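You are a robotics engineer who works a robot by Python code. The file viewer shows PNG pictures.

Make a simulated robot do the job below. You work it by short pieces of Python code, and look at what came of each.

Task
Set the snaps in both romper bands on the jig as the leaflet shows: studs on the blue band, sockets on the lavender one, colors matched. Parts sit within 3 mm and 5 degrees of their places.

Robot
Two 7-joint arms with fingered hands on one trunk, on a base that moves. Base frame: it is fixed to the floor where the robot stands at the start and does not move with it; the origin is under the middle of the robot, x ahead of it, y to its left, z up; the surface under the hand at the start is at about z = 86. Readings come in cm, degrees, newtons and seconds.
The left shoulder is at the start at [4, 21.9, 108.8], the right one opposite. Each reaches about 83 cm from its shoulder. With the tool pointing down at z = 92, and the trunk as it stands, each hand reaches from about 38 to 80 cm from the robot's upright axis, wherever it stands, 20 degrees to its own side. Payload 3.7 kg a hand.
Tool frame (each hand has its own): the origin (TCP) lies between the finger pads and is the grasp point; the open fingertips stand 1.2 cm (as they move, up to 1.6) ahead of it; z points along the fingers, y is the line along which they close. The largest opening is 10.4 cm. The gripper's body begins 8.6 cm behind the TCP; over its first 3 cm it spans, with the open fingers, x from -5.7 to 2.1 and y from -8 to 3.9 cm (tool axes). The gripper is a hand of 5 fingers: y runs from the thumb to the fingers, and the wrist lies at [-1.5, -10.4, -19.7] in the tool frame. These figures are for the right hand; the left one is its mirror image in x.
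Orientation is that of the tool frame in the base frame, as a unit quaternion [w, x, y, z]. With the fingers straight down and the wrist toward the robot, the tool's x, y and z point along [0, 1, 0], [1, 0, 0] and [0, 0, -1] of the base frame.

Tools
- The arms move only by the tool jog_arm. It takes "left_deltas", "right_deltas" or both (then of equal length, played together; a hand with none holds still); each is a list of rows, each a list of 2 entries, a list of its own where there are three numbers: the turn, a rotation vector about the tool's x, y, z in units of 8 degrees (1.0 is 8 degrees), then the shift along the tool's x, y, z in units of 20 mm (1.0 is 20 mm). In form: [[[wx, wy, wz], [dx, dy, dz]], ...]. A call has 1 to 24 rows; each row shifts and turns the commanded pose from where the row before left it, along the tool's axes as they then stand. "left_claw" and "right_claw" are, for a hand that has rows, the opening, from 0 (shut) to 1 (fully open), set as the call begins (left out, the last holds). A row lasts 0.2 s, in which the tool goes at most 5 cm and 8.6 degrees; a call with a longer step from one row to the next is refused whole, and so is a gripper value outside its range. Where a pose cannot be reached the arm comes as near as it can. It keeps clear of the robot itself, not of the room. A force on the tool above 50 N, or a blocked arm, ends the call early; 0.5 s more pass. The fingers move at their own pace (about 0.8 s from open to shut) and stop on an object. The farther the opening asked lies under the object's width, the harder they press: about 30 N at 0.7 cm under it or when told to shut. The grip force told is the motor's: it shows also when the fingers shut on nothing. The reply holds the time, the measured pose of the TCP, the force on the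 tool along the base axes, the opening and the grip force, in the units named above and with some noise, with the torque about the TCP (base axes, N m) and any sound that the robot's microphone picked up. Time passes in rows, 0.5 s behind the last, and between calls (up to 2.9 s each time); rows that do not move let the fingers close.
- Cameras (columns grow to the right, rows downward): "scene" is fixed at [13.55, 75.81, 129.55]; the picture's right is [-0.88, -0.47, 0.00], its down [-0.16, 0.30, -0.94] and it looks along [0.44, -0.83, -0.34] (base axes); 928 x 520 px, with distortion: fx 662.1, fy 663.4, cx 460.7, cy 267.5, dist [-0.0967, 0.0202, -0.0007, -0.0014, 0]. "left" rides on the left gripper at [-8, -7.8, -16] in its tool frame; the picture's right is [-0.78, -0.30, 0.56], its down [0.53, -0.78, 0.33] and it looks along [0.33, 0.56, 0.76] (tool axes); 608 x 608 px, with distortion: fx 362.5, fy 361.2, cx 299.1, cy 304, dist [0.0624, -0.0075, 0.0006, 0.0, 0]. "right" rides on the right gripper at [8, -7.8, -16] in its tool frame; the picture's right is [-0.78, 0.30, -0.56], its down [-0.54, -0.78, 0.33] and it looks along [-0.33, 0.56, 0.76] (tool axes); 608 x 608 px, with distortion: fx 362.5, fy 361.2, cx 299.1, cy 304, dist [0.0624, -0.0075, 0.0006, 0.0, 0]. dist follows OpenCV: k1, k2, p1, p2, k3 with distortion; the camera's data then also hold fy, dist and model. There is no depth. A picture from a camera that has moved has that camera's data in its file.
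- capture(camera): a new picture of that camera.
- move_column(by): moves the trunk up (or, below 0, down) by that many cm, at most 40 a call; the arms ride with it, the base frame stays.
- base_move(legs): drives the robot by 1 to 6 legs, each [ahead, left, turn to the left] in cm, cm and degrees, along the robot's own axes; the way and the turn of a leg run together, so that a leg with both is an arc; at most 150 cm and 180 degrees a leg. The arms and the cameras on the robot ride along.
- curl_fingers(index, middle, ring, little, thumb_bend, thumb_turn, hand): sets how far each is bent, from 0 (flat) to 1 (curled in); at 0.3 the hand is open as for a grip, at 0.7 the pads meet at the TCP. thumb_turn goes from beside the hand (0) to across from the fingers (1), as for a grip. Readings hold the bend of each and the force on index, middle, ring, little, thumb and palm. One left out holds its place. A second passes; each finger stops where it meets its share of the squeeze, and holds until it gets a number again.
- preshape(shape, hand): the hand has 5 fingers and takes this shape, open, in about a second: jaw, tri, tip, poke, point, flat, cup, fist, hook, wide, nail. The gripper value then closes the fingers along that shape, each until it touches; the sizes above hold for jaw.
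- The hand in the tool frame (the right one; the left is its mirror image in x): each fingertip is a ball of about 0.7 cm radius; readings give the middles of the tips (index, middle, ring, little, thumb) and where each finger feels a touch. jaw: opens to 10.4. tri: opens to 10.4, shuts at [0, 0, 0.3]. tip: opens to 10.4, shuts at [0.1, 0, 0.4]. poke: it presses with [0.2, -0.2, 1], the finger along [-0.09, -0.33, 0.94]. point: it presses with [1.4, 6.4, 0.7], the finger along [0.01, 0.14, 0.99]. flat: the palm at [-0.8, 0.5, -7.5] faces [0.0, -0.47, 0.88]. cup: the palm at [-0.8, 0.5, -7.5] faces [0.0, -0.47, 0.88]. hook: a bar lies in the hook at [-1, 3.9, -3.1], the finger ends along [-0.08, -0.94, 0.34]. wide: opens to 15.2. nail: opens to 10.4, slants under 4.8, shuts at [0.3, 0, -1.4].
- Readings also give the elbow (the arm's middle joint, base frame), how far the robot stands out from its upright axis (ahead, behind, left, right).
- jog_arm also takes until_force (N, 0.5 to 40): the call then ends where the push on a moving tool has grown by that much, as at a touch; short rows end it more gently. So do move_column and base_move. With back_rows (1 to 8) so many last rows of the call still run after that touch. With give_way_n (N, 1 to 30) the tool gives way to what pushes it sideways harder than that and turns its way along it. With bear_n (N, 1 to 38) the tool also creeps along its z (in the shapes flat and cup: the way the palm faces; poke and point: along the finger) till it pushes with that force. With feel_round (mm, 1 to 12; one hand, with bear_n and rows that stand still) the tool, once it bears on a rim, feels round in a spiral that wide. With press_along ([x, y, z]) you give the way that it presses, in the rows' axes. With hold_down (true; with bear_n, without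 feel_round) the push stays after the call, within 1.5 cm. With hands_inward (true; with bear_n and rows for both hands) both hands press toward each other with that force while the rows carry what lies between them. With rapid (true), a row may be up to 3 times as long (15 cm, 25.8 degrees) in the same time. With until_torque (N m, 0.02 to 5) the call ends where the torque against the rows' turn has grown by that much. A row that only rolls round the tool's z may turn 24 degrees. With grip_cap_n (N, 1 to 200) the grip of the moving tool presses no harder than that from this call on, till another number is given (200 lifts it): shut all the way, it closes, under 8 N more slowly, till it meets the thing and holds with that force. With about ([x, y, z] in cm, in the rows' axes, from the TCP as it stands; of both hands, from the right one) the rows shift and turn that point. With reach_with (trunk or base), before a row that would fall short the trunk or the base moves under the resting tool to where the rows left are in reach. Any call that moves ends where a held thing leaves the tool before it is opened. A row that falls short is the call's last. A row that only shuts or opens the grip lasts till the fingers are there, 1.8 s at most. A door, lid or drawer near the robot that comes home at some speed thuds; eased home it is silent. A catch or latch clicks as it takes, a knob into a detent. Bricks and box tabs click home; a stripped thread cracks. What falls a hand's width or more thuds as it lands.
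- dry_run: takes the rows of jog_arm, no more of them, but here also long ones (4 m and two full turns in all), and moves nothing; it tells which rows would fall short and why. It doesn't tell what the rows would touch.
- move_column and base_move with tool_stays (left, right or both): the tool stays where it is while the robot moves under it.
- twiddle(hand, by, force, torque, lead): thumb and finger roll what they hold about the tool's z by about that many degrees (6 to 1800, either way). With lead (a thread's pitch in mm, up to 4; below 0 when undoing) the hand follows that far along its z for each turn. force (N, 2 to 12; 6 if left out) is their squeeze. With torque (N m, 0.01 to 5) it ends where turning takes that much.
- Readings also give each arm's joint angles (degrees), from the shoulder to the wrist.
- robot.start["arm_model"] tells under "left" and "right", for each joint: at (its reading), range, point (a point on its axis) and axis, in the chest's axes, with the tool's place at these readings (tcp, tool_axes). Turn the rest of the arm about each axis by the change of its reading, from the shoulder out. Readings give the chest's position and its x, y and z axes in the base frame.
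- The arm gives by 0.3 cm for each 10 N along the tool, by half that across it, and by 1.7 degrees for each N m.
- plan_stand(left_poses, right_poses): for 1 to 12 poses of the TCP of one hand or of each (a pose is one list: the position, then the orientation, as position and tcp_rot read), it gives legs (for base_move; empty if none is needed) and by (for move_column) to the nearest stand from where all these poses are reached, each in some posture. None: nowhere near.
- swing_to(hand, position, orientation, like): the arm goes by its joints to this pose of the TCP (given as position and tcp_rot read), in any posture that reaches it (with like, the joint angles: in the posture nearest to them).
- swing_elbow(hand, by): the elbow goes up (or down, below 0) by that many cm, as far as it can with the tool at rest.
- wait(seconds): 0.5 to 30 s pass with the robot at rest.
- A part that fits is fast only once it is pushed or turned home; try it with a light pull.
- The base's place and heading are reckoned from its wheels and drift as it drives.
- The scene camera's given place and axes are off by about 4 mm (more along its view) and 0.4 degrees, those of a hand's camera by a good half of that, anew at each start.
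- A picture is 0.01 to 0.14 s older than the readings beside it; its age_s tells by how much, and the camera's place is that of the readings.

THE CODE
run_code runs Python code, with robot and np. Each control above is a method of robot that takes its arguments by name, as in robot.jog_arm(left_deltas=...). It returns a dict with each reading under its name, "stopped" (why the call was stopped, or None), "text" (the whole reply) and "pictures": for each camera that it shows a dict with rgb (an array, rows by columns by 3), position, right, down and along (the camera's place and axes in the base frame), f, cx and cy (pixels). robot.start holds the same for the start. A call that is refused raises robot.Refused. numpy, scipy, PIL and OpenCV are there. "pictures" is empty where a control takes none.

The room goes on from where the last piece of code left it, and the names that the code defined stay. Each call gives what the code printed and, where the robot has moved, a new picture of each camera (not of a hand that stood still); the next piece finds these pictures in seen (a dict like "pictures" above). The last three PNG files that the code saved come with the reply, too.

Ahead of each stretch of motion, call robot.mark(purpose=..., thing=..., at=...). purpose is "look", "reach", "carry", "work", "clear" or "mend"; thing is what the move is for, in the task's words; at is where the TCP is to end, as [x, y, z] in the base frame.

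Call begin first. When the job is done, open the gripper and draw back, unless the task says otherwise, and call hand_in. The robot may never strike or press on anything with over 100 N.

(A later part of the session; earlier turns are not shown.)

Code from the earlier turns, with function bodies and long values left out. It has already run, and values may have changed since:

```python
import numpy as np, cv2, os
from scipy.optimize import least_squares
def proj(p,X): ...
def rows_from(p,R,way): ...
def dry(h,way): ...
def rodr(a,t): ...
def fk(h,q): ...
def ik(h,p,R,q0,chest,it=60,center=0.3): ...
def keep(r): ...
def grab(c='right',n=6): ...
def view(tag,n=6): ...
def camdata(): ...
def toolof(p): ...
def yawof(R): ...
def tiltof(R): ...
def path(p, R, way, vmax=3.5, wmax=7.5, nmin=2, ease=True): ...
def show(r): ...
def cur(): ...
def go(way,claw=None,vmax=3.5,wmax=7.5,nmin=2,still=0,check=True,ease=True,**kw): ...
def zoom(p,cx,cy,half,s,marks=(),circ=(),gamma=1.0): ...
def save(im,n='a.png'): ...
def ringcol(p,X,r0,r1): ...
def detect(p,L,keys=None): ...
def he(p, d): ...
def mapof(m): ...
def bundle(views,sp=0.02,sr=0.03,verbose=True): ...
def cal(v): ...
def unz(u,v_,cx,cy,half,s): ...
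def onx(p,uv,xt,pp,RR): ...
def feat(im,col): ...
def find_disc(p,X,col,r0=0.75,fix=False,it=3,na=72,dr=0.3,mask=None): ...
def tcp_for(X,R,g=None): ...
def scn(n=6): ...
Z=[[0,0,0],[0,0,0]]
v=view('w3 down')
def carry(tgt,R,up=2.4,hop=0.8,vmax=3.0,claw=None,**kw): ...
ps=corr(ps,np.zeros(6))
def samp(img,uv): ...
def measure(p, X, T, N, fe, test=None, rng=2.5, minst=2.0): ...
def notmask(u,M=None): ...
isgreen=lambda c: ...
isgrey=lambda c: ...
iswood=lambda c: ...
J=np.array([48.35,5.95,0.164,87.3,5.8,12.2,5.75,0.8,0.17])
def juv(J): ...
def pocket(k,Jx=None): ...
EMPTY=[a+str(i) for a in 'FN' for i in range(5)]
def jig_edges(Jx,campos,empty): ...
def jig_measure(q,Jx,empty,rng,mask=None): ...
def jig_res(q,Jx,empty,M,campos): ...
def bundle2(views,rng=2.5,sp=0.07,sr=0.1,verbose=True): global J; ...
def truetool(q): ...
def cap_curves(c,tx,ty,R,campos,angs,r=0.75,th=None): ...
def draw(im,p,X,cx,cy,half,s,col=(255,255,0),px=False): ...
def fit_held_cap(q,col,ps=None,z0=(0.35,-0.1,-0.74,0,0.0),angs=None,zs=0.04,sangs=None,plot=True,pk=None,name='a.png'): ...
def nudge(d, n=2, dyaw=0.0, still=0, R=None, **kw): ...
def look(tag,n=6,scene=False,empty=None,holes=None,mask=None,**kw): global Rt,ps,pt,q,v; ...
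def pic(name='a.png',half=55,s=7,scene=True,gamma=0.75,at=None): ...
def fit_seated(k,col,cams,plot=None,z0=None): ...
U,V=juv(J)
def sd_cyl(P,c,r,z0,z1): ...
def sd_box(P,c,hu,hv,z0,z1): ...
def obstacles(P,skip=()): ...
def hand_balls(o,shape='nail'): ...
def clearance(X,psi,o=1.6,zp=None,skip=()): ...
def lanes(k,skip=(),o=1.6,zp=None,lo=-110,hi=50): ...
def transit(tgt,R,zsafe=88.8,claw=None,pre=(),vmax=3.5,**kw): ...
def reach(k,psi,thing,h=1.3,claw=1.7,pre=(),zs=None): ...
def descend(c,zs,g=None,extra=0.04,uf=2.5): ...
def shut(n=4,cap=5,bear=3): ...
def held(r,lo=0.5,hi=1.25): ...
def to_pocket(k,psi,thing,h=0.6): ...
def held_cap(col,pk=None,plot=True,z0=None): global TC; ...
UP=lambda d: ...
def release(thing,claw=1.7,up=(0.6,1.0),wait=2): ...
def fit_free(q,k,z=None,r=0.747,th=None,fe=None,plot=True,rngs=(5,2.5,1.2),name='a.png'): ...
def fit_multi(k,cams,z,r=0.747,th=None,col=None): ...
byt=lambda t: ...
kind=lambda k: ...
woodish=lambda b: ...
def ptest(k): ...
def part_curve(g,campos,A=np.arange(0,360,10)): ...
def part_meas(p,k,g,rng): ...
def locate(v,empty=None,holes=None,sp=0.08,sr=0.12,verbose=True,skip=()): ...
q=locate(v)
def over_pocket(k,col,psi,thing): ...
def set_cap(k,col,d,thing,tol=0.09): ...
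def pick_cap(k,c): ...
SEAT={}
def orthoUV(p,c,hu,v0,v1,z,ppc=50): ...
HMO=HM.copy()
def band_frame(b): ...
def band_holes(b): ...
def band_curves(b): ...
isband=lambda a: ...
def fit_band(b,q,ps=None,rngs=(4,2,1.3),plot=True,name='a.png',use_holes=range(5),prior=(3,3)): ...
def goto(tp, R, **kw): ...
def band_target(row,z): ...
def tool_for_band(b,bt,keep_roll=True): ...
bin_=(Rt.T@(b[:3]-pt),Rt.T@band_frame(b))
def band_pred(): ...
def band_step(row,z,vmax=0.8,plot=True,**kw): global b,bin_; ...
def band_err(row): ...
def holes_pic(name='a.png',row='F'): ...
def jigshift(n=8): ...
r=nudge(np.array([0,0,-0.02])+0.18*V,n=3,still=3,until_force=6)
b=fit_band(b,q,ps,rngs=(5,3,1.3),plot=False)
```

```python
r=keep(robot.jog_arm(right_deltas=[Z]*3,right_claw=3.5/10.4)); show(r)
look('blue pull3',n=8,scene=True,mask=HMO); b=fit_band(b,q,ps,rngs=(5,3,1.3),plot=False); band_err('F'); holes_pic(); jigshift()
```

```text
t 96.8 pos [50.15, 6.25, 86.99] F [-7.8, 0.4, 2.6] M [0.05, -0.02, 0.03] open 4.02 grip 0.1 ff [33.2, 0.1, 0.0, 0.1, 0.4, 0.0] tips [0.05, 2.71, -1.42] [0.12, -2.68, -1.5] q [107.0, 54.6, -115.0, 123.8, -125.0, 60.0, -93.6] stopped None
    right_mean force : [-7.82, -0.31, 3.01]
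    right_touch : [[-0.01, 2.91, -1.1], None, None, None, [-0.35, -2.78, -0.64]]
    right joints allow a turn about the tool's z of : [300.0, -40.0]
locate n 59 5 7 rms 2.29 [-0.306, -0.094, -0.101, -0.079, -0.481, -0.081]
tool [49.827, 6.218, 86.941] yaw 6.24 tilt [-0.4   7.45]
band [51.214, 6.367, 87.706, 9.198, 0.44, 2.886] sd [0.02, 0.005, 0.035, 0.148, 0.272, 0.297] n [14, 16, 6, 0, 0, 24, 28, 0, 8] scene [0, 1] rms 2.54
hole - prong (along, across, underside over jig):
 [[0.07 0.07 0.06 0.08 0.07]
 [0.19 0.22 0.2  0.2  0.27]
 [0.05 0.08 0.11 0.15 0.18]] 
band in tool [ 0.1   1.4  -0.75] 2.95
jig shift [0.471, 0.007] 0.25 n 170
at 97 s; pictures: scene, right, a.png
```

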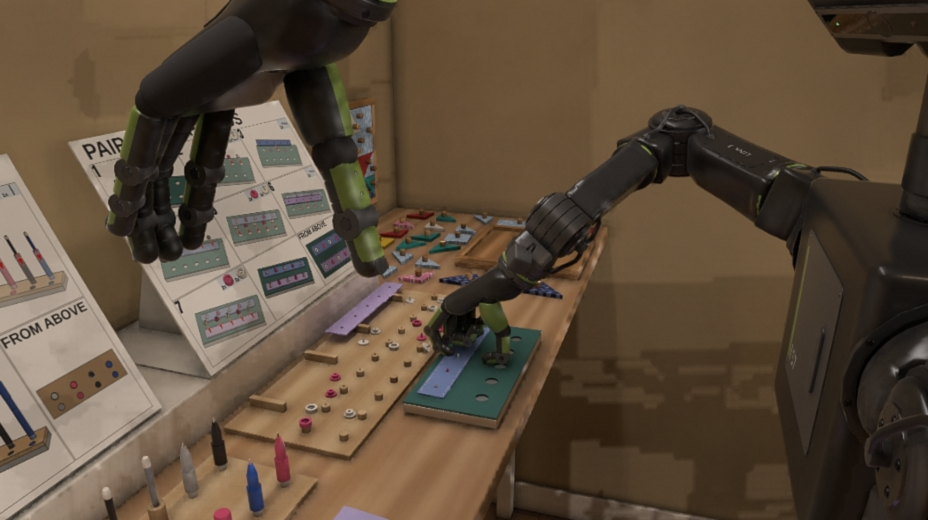

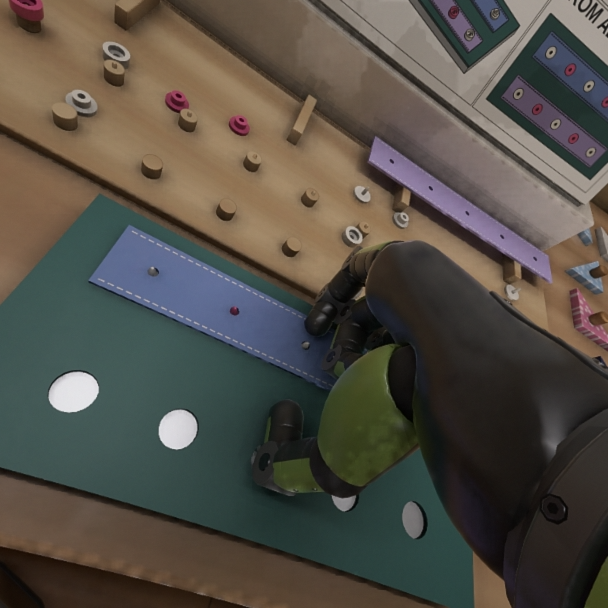

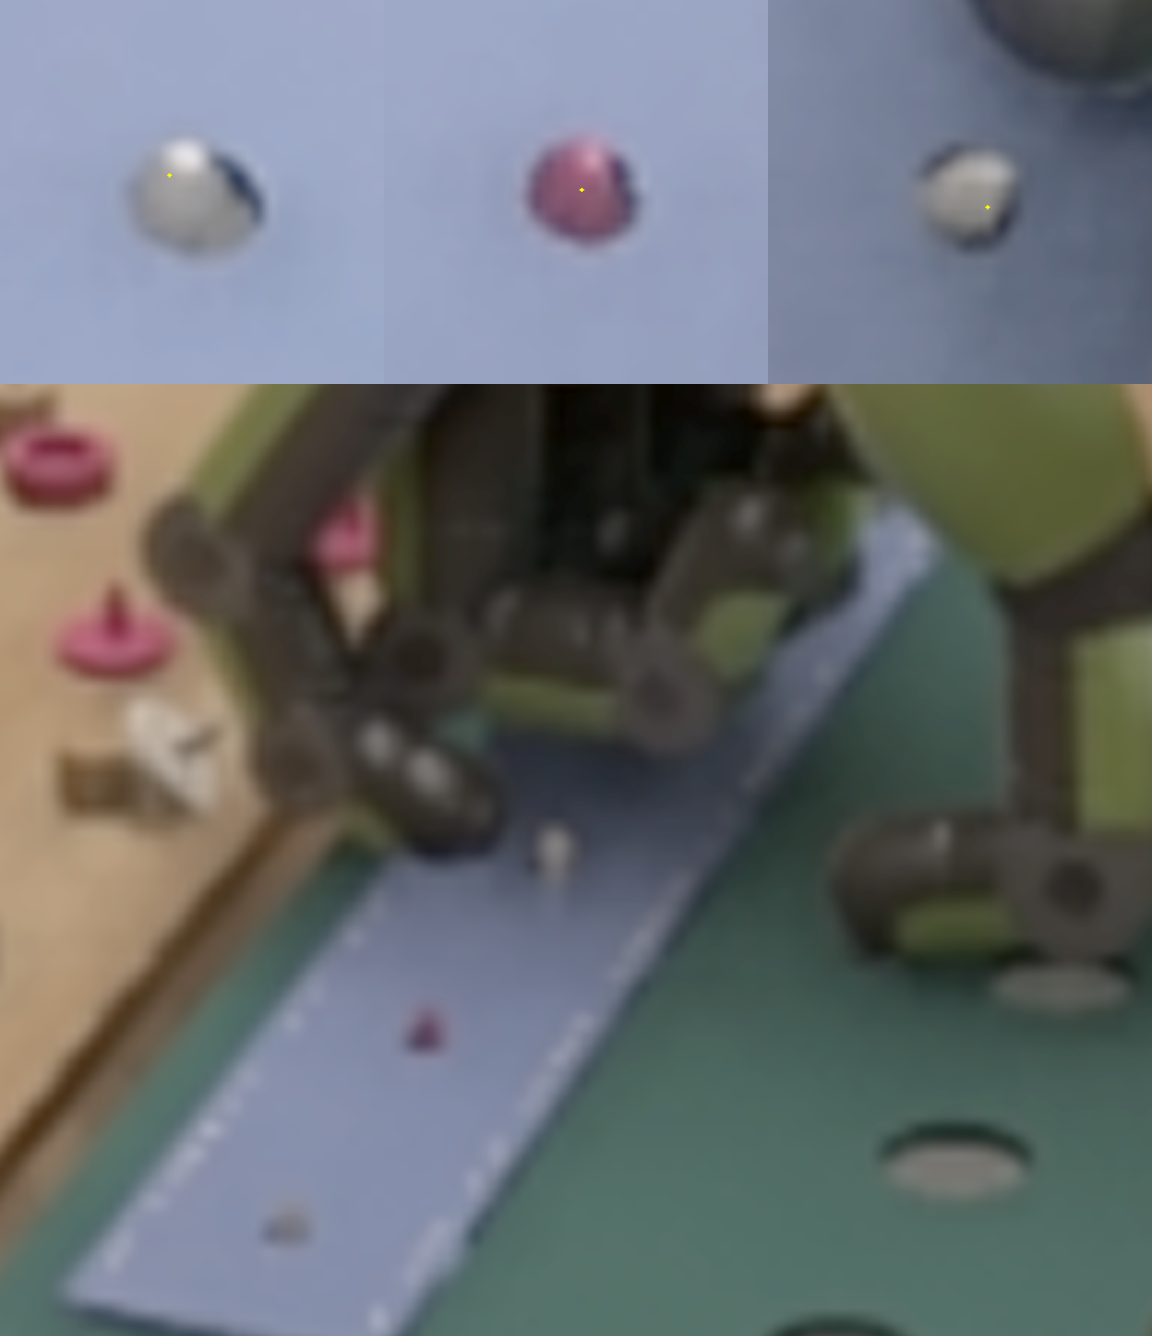

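```python
JOLD=J.copy()
def adopt_jig(d):
    global J,SEAT
    Jn=J.copy(); Jn[:3]+=d
    for k in SEAT: SEAT[k][:3]+=pocket(k,Jn)-pocket(k,J)
    J=Jn
adopt_jig(jigshift()-np.array([0.015,0.001,np.radians(0.07)]))
q=locate(v); pt,Rt=truetool(q); b=fit_band(b+[0.25,0,0,0,0,0],q,ps,rngs=(5,3,1.3),plot=False); band_err('F')
ax=Rt.T@(-U); back=Rt.T@(-V*0.22)
rows=[[[0,0,0],[float(a) for a in back/2]]]+[[[float(a) for a in ax*2/8],[0,0,0]]]*4+[Z]*3
r=keep(robot.jog_arm(right_deltas=rows,about=[0.1,2.65,-0.8],bear_n=3)); show(r)
look('blue pitch1',n=8,scene=True,mask=HMO,sp=0.15,sr=0.3); b=fit_band(b,q,ps,rngs=(5,3,1.3),plot=False); band_err('F'); holes_pic(); jigshift()
```

```text
jig shift [0.472, 0.008] 0.26 n 170
locate n 149 5 8 rms 0.64 [0.192, -0.111, -0.035, -0.069, 0.084, -0.035]
band [51.555, 6.361, 87.677, 9.226, 0.367, 2.361] sd [0.019, 0.004, 0.034, 0.142, 0.263, 0.292] n [14, 16, 6, 0, 0, 24, 28, 0, 8] scene [0, 1] rms 0.56
hole - prong (along, across, underside over jig):
 [[0.08 0.07 0.07 0.09 0.08]
 [0.1  0.11 0.09 0.07 0.14]
 [0.03 0.06 0.09 0.11 0.14]] 
band in tool [ 0.1   1.4  -0.75] 2.94
t 98.8 pos [50.03, 6.29, 87.31] F [-1.2, -0.6, 3.8] M [0.06, -0.1, 0.01] open 3.51 grip 0.0 ff [20.0, 0.0, 0.0, 0.0, 0.1, 0.0] tips [0.25, 2.5, -1.41] [0.16, -2.47, -1.51] q [108.5, 52.5, -114.0, 118.6, -112.3, 61.0, -101.3] stopped None
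    right_mean force : [-1.33, -0.61, 4.77]
    right_touch : [[0.04, 2.59, -0.88], None, None, None, None]
    right joints allow a turn about the tool's z of : [310.0, -40.0]
locate n 180 5 8 rms 0.62 [0.026, -0.057, -0.046, -0.02, -0.025, 0.076]
tool [50.178, 6.208, 87.232] yaw 6.26 tilt [-8.08  6.26]
band [51.522, 6.366, 87.69, 9.731, 0.264, -2.826] sd [0.013, 0.004, 0.031, 0.13, 0.276, 0.317] n [14, 16, 11, 0, 0, 24, 29, 0, 8] scene [1] rms 0.57
hole - prong (along, across, underside over jig):
 [[ 0.07  0.06  0.06  0.08  0.07]
 [-0.01  0.04  0.06  0.08  0.18]
 [ 0.06  0.08  0.1   0.12  0.14]] 
band in tool [ 0.09  1.28 -0.62] 3.47
jig shift [0.016, 0.002] 0.05 n 178
at 99 s; pictures: scene, right, a.png
```

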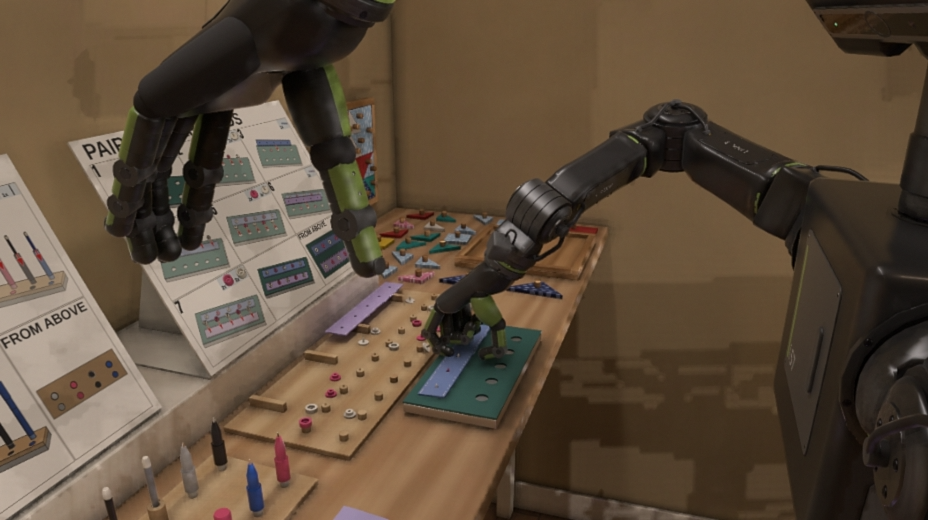

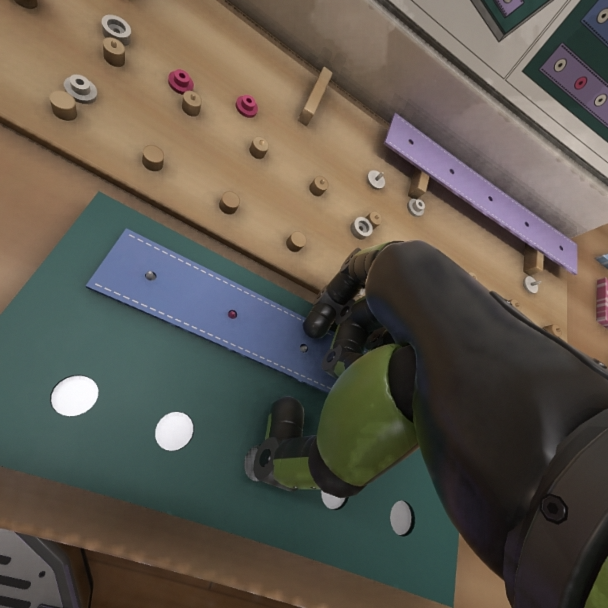

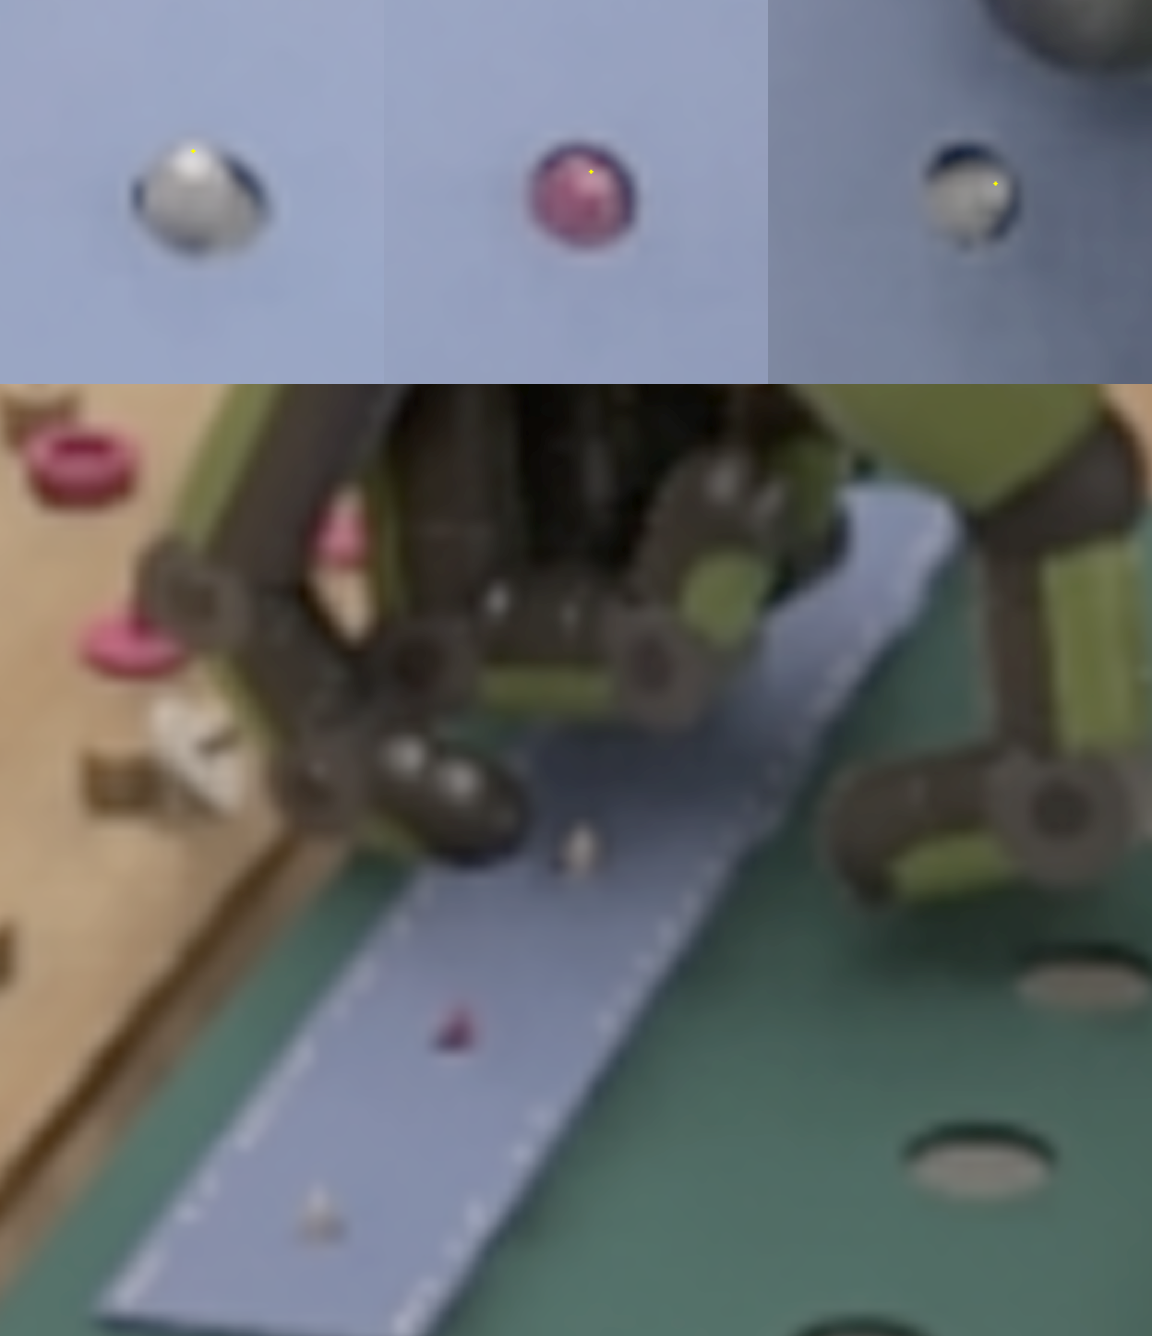

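```python
ax=Rt.T@(-U)
rows=[[[float(a) for a in -ax*d/8],[0,0,0]] for d in (2.5,3,2.5,1.5)]
r=keep(robot.jog_arm(right_deltas=rows,about=[0.2,2.5,-0.8],bear_n=3)); show(r)
r=keep(robot.jog_arm(right_deltas=[Z]*5,bear_n=12)); show(r)
look('blue back',n=8,scene=True,mask=HMO,sp=0.2,sr=0.4); b=fit_band(b,q,ps,rngs=(5,3,1.3),plot=False); band_err('F'); holes_pic(); jigshift()
```

```text
t 100.3 pos [50.24, 6.23, 87.1] F [-0.9, 0.1, 4.2] M [0.01, 0.07, 0.01] open 3.61 grip 0.0 ff [19.8, 0.0, 0.0, 0.0, 3.2, 0.0] tips [0.2, 2.57, -1.39] [0.16, -2.62, -1.51] q [106.3, 55.1, -114.5, 124.9, -127.5, 60.7, -92.3] stopped None
    right_touch : [[-0.04, 2.77, -0.88], None, None, None, [-0.33, -2.85, -0.77]]
    right joints allow a turn about the tool's z of : [300.0, -40.0]
t 101.8 pos [50.14, 6.25, 86.87] F [-1.6, -2.5, 11.2] M [-0.04, 0.3, 0.0] open 3.49 grip 0.1 ff [19.4, 0.0, 0.0, 0.0, 11.0, 0.0] tips [0.09, 2.4, -1.33] [0.14, -2.56, -1.51] q [106.1, 54.8, -114.4, 124.6, -127.3, 60.7, -92.4] stopped None
    right_mean force : [-1.54, -1.25, 10.45]
    right_touch : [[0.02, 2.62, -0.86], None, None, None, [-0.35, -2.84, -0.77]]
    right joints allow a turn about the tool's z of : [300.0, -40.0]
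locate n 151 5 8 rms 0.64 [-0.016, -0.027, 0.003, 0.054, -0.045, -0.057]
tool [50.252, 6.273, 86.944] yaw 6.13 tilt [0.38 7.53]
band [51.47, 6.411, 87.621, 9.599, -0.178, 1.915] sd [0.016, 0.004, 0.026, 0.128, 0.224, 0.272] n [16, 16, 9, 0, 0, 24, 27, 0, 8] scene [0, 1] rms 0.64
hole - prong (along, across, underside over jig):
 [[ 0.01  0.01  0.    0.02  0.02]
 [-0.03  0.01  0.01  0.02  0.12]
 [ 0.05  0.04  0.03  0.02  0.  ]] 
band in tool [ 0.09  1.24 -0.64] 3.47
jig shift [0.016, 0.005] 0.06 n 175
at 102 s; pictures: scene, right, a.png
```

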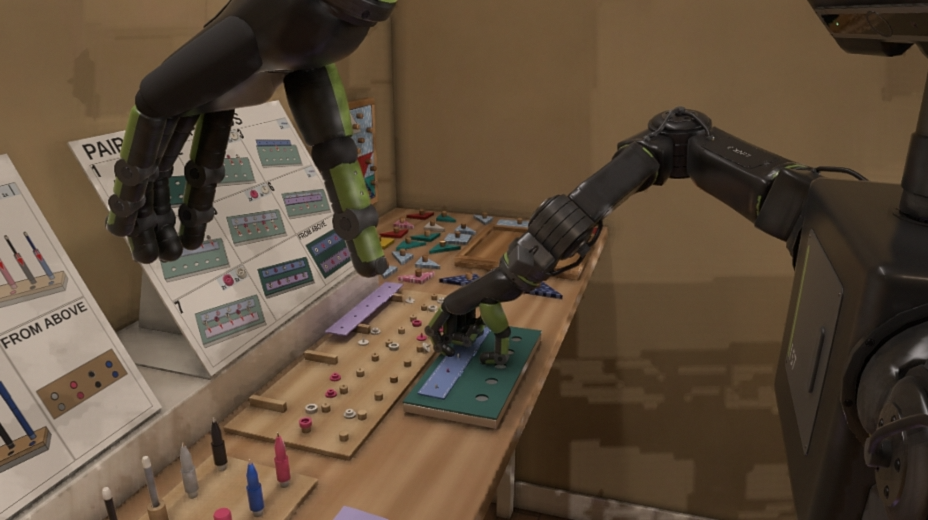

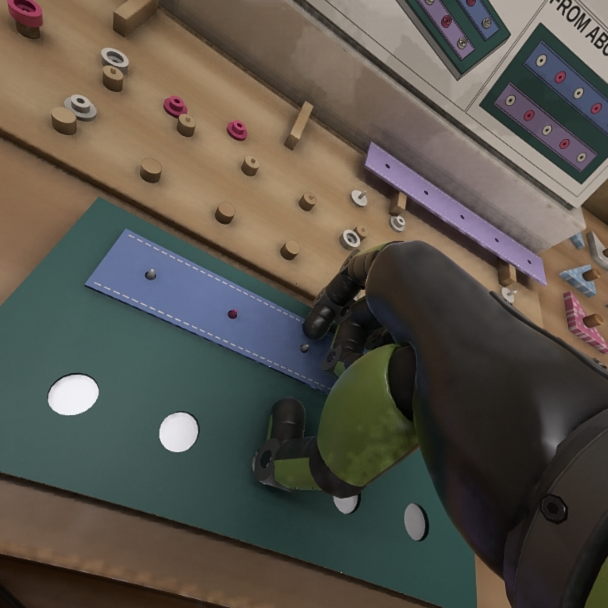

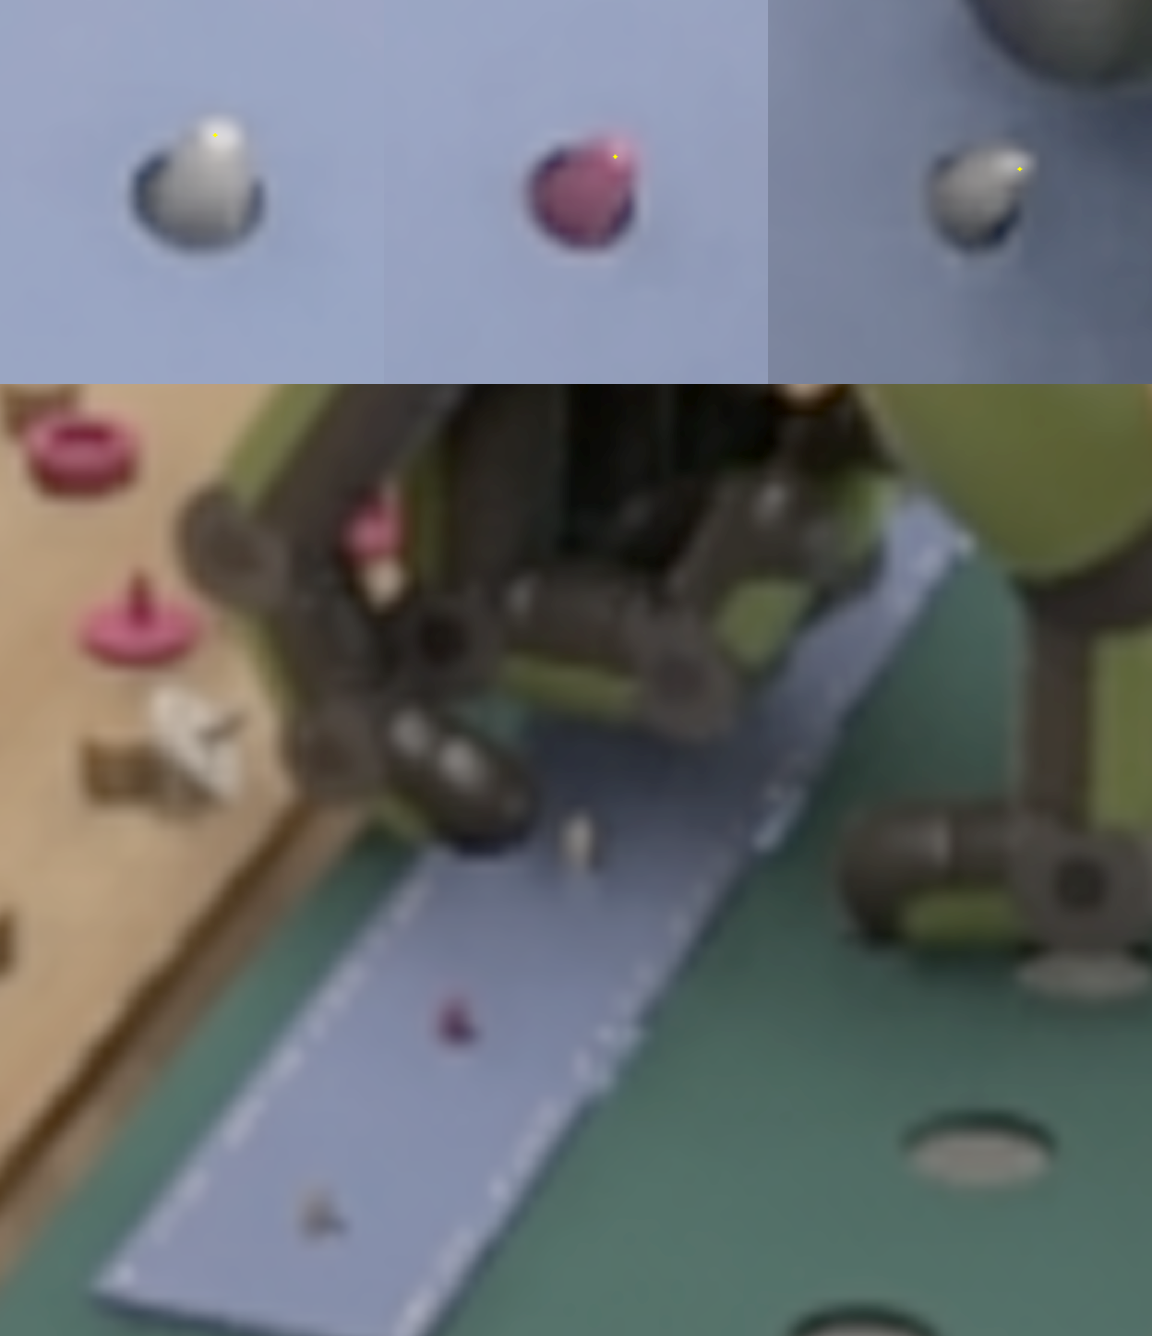

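```python
fw=[float(a) for a in Rt.T@V/2]
r=keep(robot.jog_arm(right_deltas=[Z]*3+[[[0,0,0],[a*0.15 for a in fw]]]*2+[Z]*2,bear_n=22)); show(r)
r=keep(robot.jog_arm(right_deltas=[Z]*3,right_claw=4.2/10.4)); show(r)
look('blue pull4',n=8,scene=True,mask=HMO,sp=0.2,sr=0.4); b=fit_band(b,q,ps,rngs=(5,3,1.3),plot=False); band_err('F'); holes_pic(); jigshift()
```

```text
t 103.7 pos [50.27, 6.36, 87.04] F [-4.6, -4.4, 21.0] M [-0.1, 0.52, 0.11] open 3.58 grip 0.1 ff [10.6, 0.0, 0.0, 0.1, 20.6, 0.0] tips [0.17, 2.39, -1.35] [0.08, -2.7, -1.5] q [105.9, 54.9, -114.2, 124.0, -127.2, 60.0, -92.9] stopped None
    right_mean force : [-4.83, -4.4, 22.41]
    right_touch : [[0.02, 2.59, -0.89], None, None, None, [-0.24, -2.9, -0.72]]
    right joints allow a turn about the tool's z of : [300.0, -40.0]
t 106.4 pos [50.35, 6.5, 87.51] F [-3.9, -0.1, 4.1] M [0.0, -0.06, 0.01] open 4.37 grip 0.0 ff [43.1, 0.0, 0.1, 0.1, 0.1, 0.0] tips [0.09, 2.9, -1.45] [0.29, -2.93, -1.48] q [106.3, 54.9, -113.8, 124.4, -126.5, 60.4, -93.2] stopped None
    right_mean force : [-4.44, -0.29, 2.32]
    right_touch : [[-0.02, 3.01, -0.98], None, None, None, None]
    right joints allow a turn about the tool's z of : [300.0, -40.0]
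locate n 154 5 8 rms 0.63 [0.054, -0.021, 0.014, -0.001, -0.02, -0.084]
tool [50.385, 6.441, 87.368] yaw 6.52 tilt [0.39 7.85]
band [12.828, 19.669, -0.864, -0.641, -0.178, 1.915] sd [11054.381, 3205.598, 22711.917, 3484.166, 3.0, 3.0] n [0, 0, 0, 0, 0, 0, 0, 0, 7] scene [] rms 0.04
hole - prong (along, across, underside over jig):
 [[-19.11 -19.18 -19.24 -19.29 -19.35]
 [-34.58 -35.28 -36.02 -36.76 -37.41]
 [-88.43 -88.44 -88.46 -88.47 -88.48]] 
band in tool [  5.42 -37.79  88.95] -7.16
jig shift [0.029, 0.01] 0.09 n 168
at 107 s; pictures: scene, right, a.png
```

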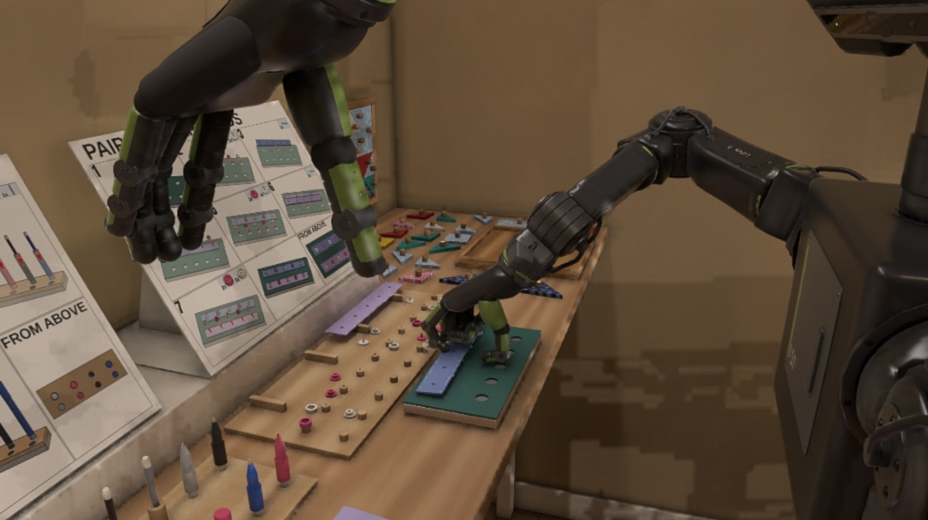

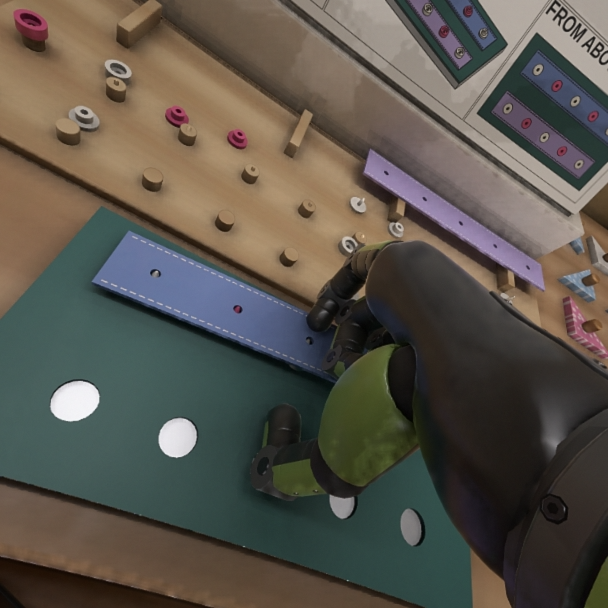

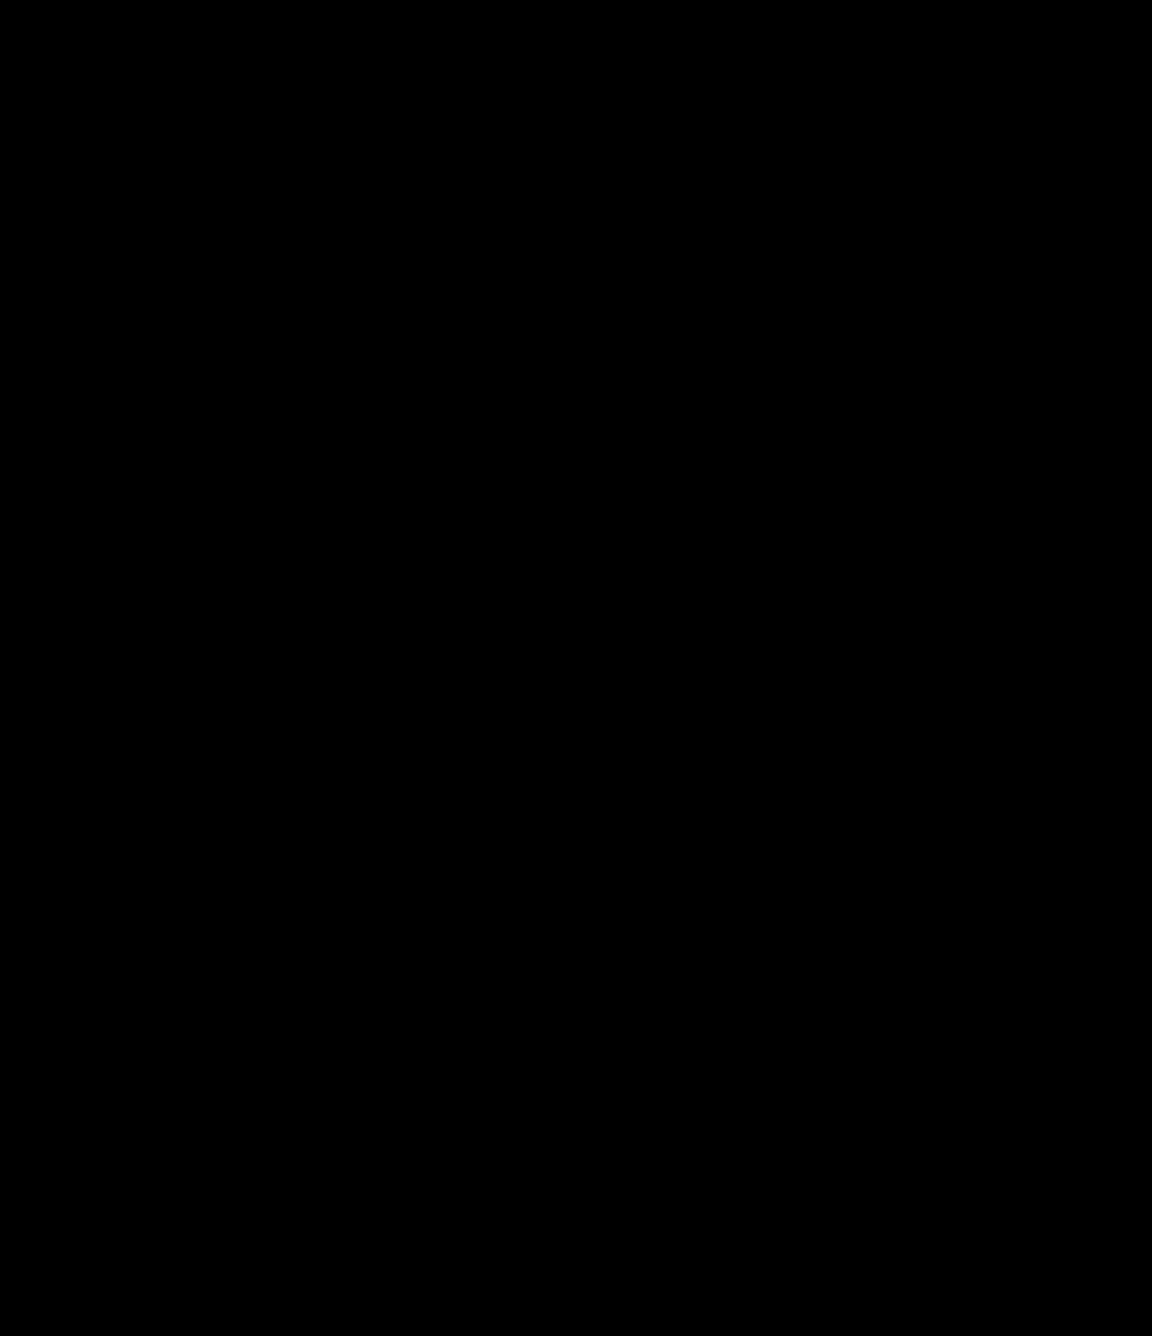

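```python
b=np.r_[pt+Rt@[0.1,1.7,-0.7],9.6,0,1.5]
b=fit_band(b,q,ps,rngs=(5,3,1.3,1.3),plot=True,name='b.png'); band_err('F'); holes_pic()
u=proj(ps,pocket('F1'))[0]; save(zoom(ps,u[0]+5,u[1]-10,50,12,gamma=0.65),'c.png')
```

```text
band [52.095, 6.546, 88.281, 11.453, 1.44, -4.494] sd [0.017, 0.004, 0.027, 0.161, 0.228, 0.226] n [15, 16, 7, 0, 0, 24, 25, 0, 8] scene [0, 1] rms 0.63
hole - prong (along, across, underside over jig):
 [[-0.01 -0.02 -0.03 -0.02 -0.03]
 [ 0.32  0.5   0.65  0.81  1.04]
 [ 0.48  0.58  0.69  0.79  0.9 ]] 
band in tool [ 0.03  1.73 -0.88] 4.94
at 107 s; pictures: b.png, a.png, c.png
```

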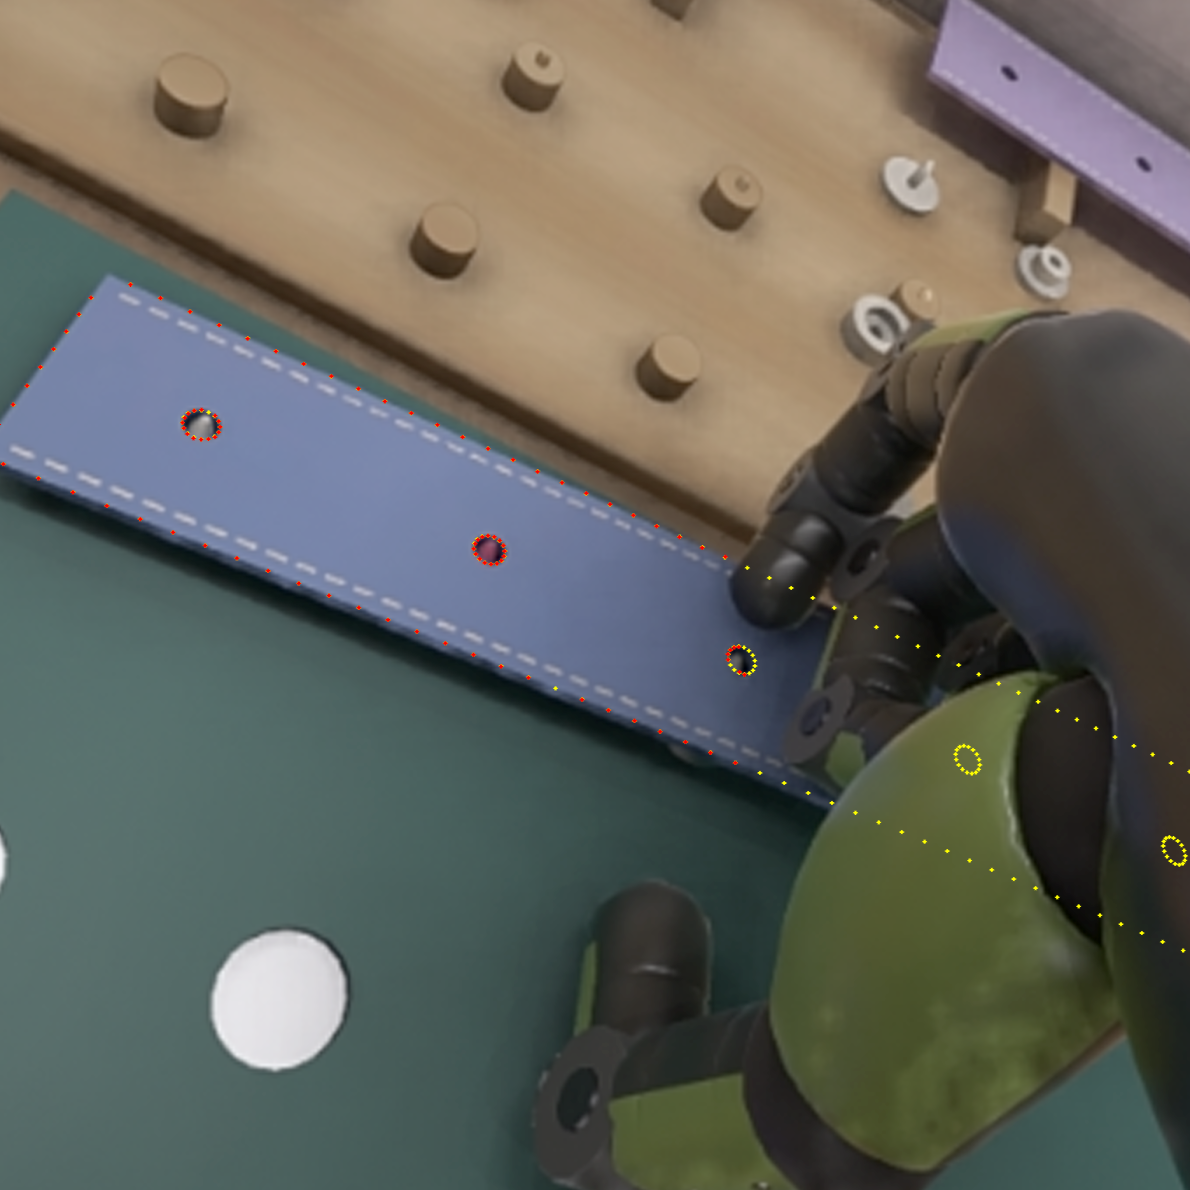

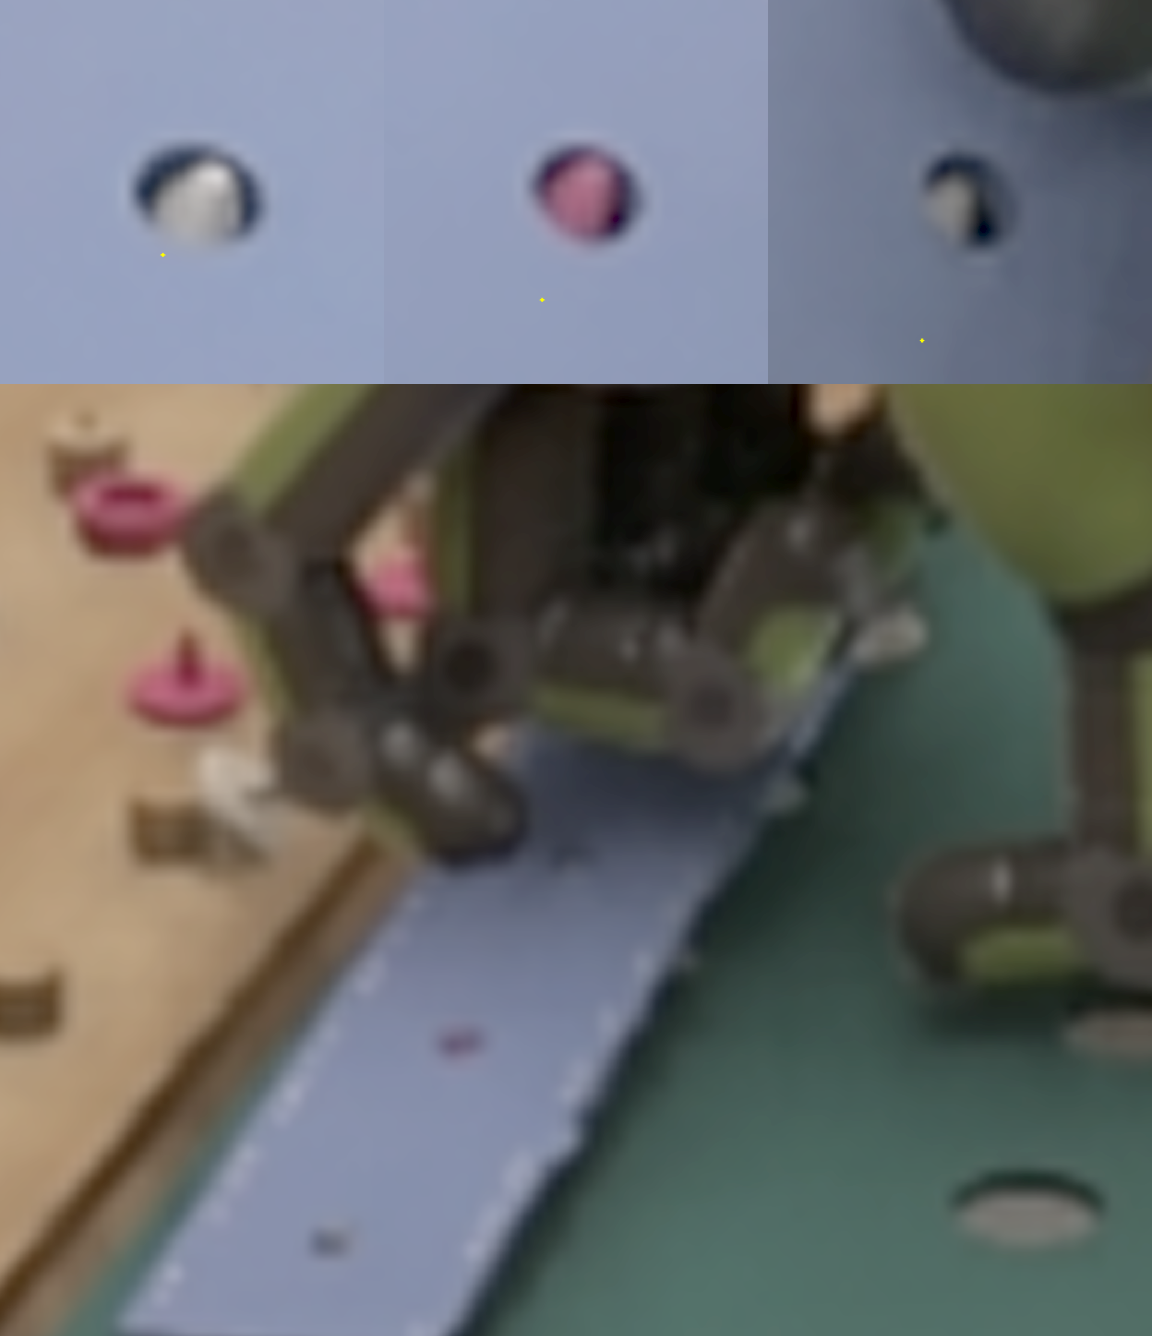

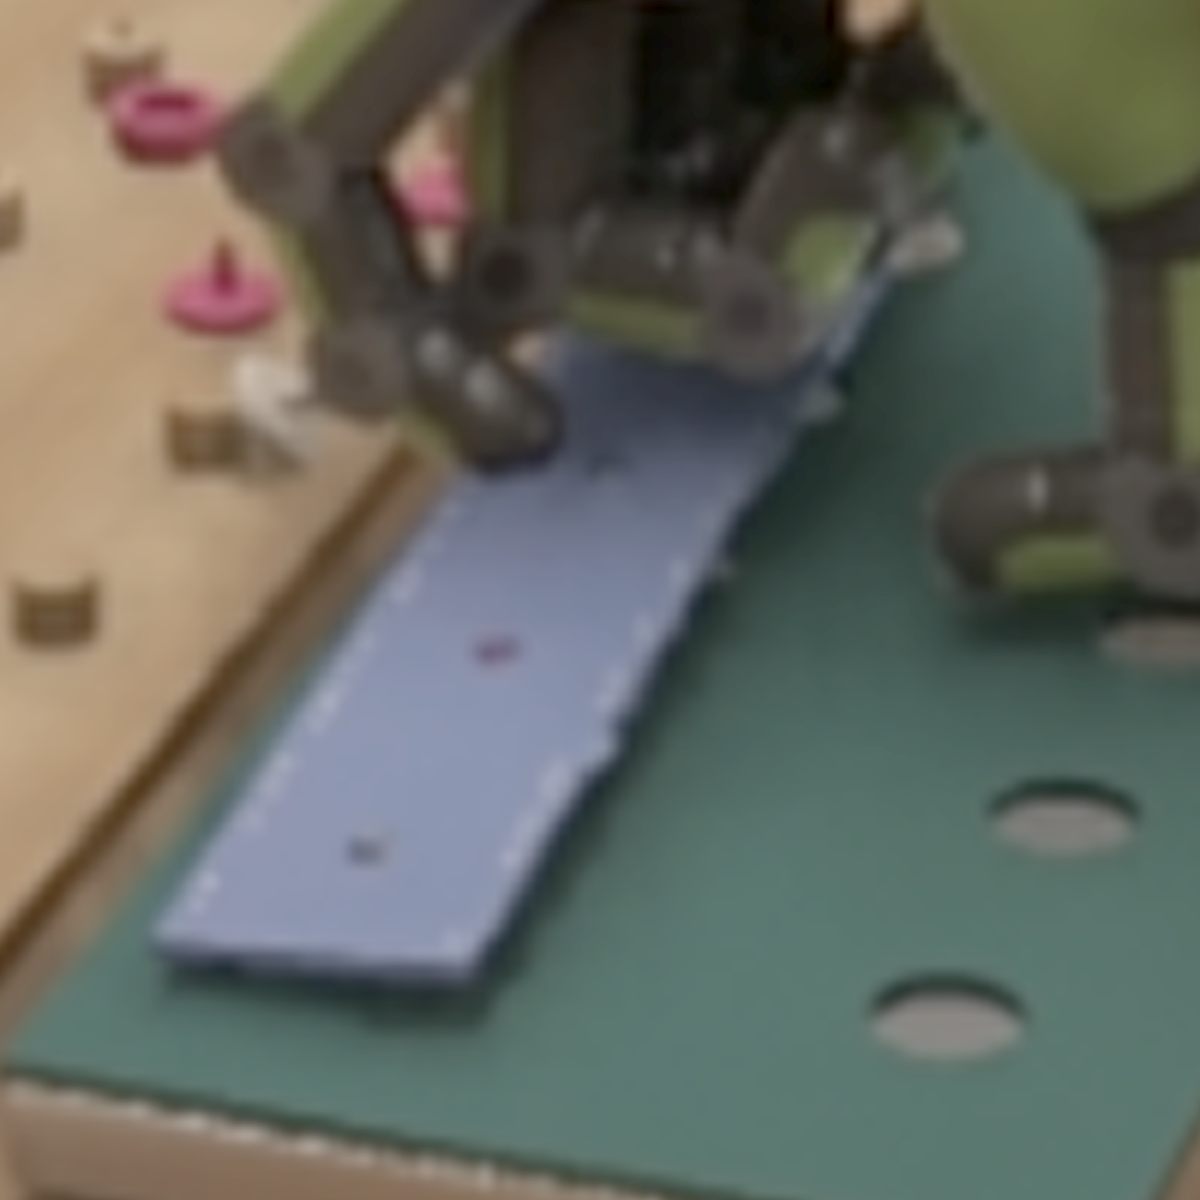

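```python
def move_about(c,d,rv_deg,n=3,still=2,**kw):
    # shift point c (base) by d and turn by rv (base axes, degrees), from the commanded pose
    w=Rt.T@np.array(rv_deg,float)/8/n; dl=Rt.T@np.array(d,float)/2/n
    rows=[[[float(a) for a in w],[float(a) for a in dl]]]*n+[Z]*still
    r=keep(robot.jog_arm(right_deltas=rows,about=[float(a) for a in Rt.T@(c-pt)],**kw)); show(r); return r
def band_look(tag,row='F',pred=True):
    global b,bin_
    bin_=(Rt.T@(b[:3]-pt),Rt.T@band_frame(b))
    look(tag,n=8,scene=True,mask=HMO,sp=0.15,sr=0.3); b=fit_band(band_pred() if pred else b,q,ps,rngs=(7,4,2,1.3,1.3),plot=False); E=band_err(row); holes_pic(row=row); return E
# right end up = turn about -V
r=move_about(b[:3],-0.5*V,-0.9*V+np.array([0,0,-0.35]))
band_look('blue mend1')
u=proj(ps,pocket('F1'))[0]; save(zoom(ps,u[0]+10,u[1]-15,45,12,gamma=0.6),'c.png')
```

```text
t 108.2 pos [50.27, 6.45, 86.87] F [0.7, 1.0, 19.8] M [-0.1, 0.54, 0.03] open 4.3 grip 0.2 ff [1.1, 1.1, 0.1, 0.0, 18.9, 0.0] tips [0.08, 2.85, -1.4] [0.2, -2.83, -1.57] q [105.5, 54.7, -113.8, 124.9, -128.3, 61.6, -91.6] stopped None
    right_mean force : [-0.05, -0.35, 20.63]
    right_touch : [[0.02, 2.38, -0.84], [-1.13, -0.04, -2.4], None, None, [-0.24, -3.03, -0.77]]
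    right joints allow a turn about the tool's z of : [300.0, -40.0]
locate n 151 5 8 rms 0.67 [0.076, 0.018, -0.044, -0.021, 0.05, 0.072]
tool [50.27, 6.413, 86.973] yaw 5.83 tilt [0.87 7.23]
band [51.094, 6.486, 88.442, 9.742, -0.123, -18.439] sd [0.02, 0.005, 0.035, 0.295, 0.344, 0.512] n [14, 16, 8, 0, 0, 0, 23, 0, 7] scene [0, 1] rms 1.27
hole - prong (along, across, underside over jig):
 [[-0.12 -0.12 -0.13 -0.11 -0.12]
 [-0.41 -0.36 -0.35 -0.33 -0.23]
 [ 0.87  0.86  0.85  0.84  0.83]] 
band in tool [ 0.17  0.87 -1.44] 3.92
at 109 s; pictures: scene, right, a.png, c.png
```

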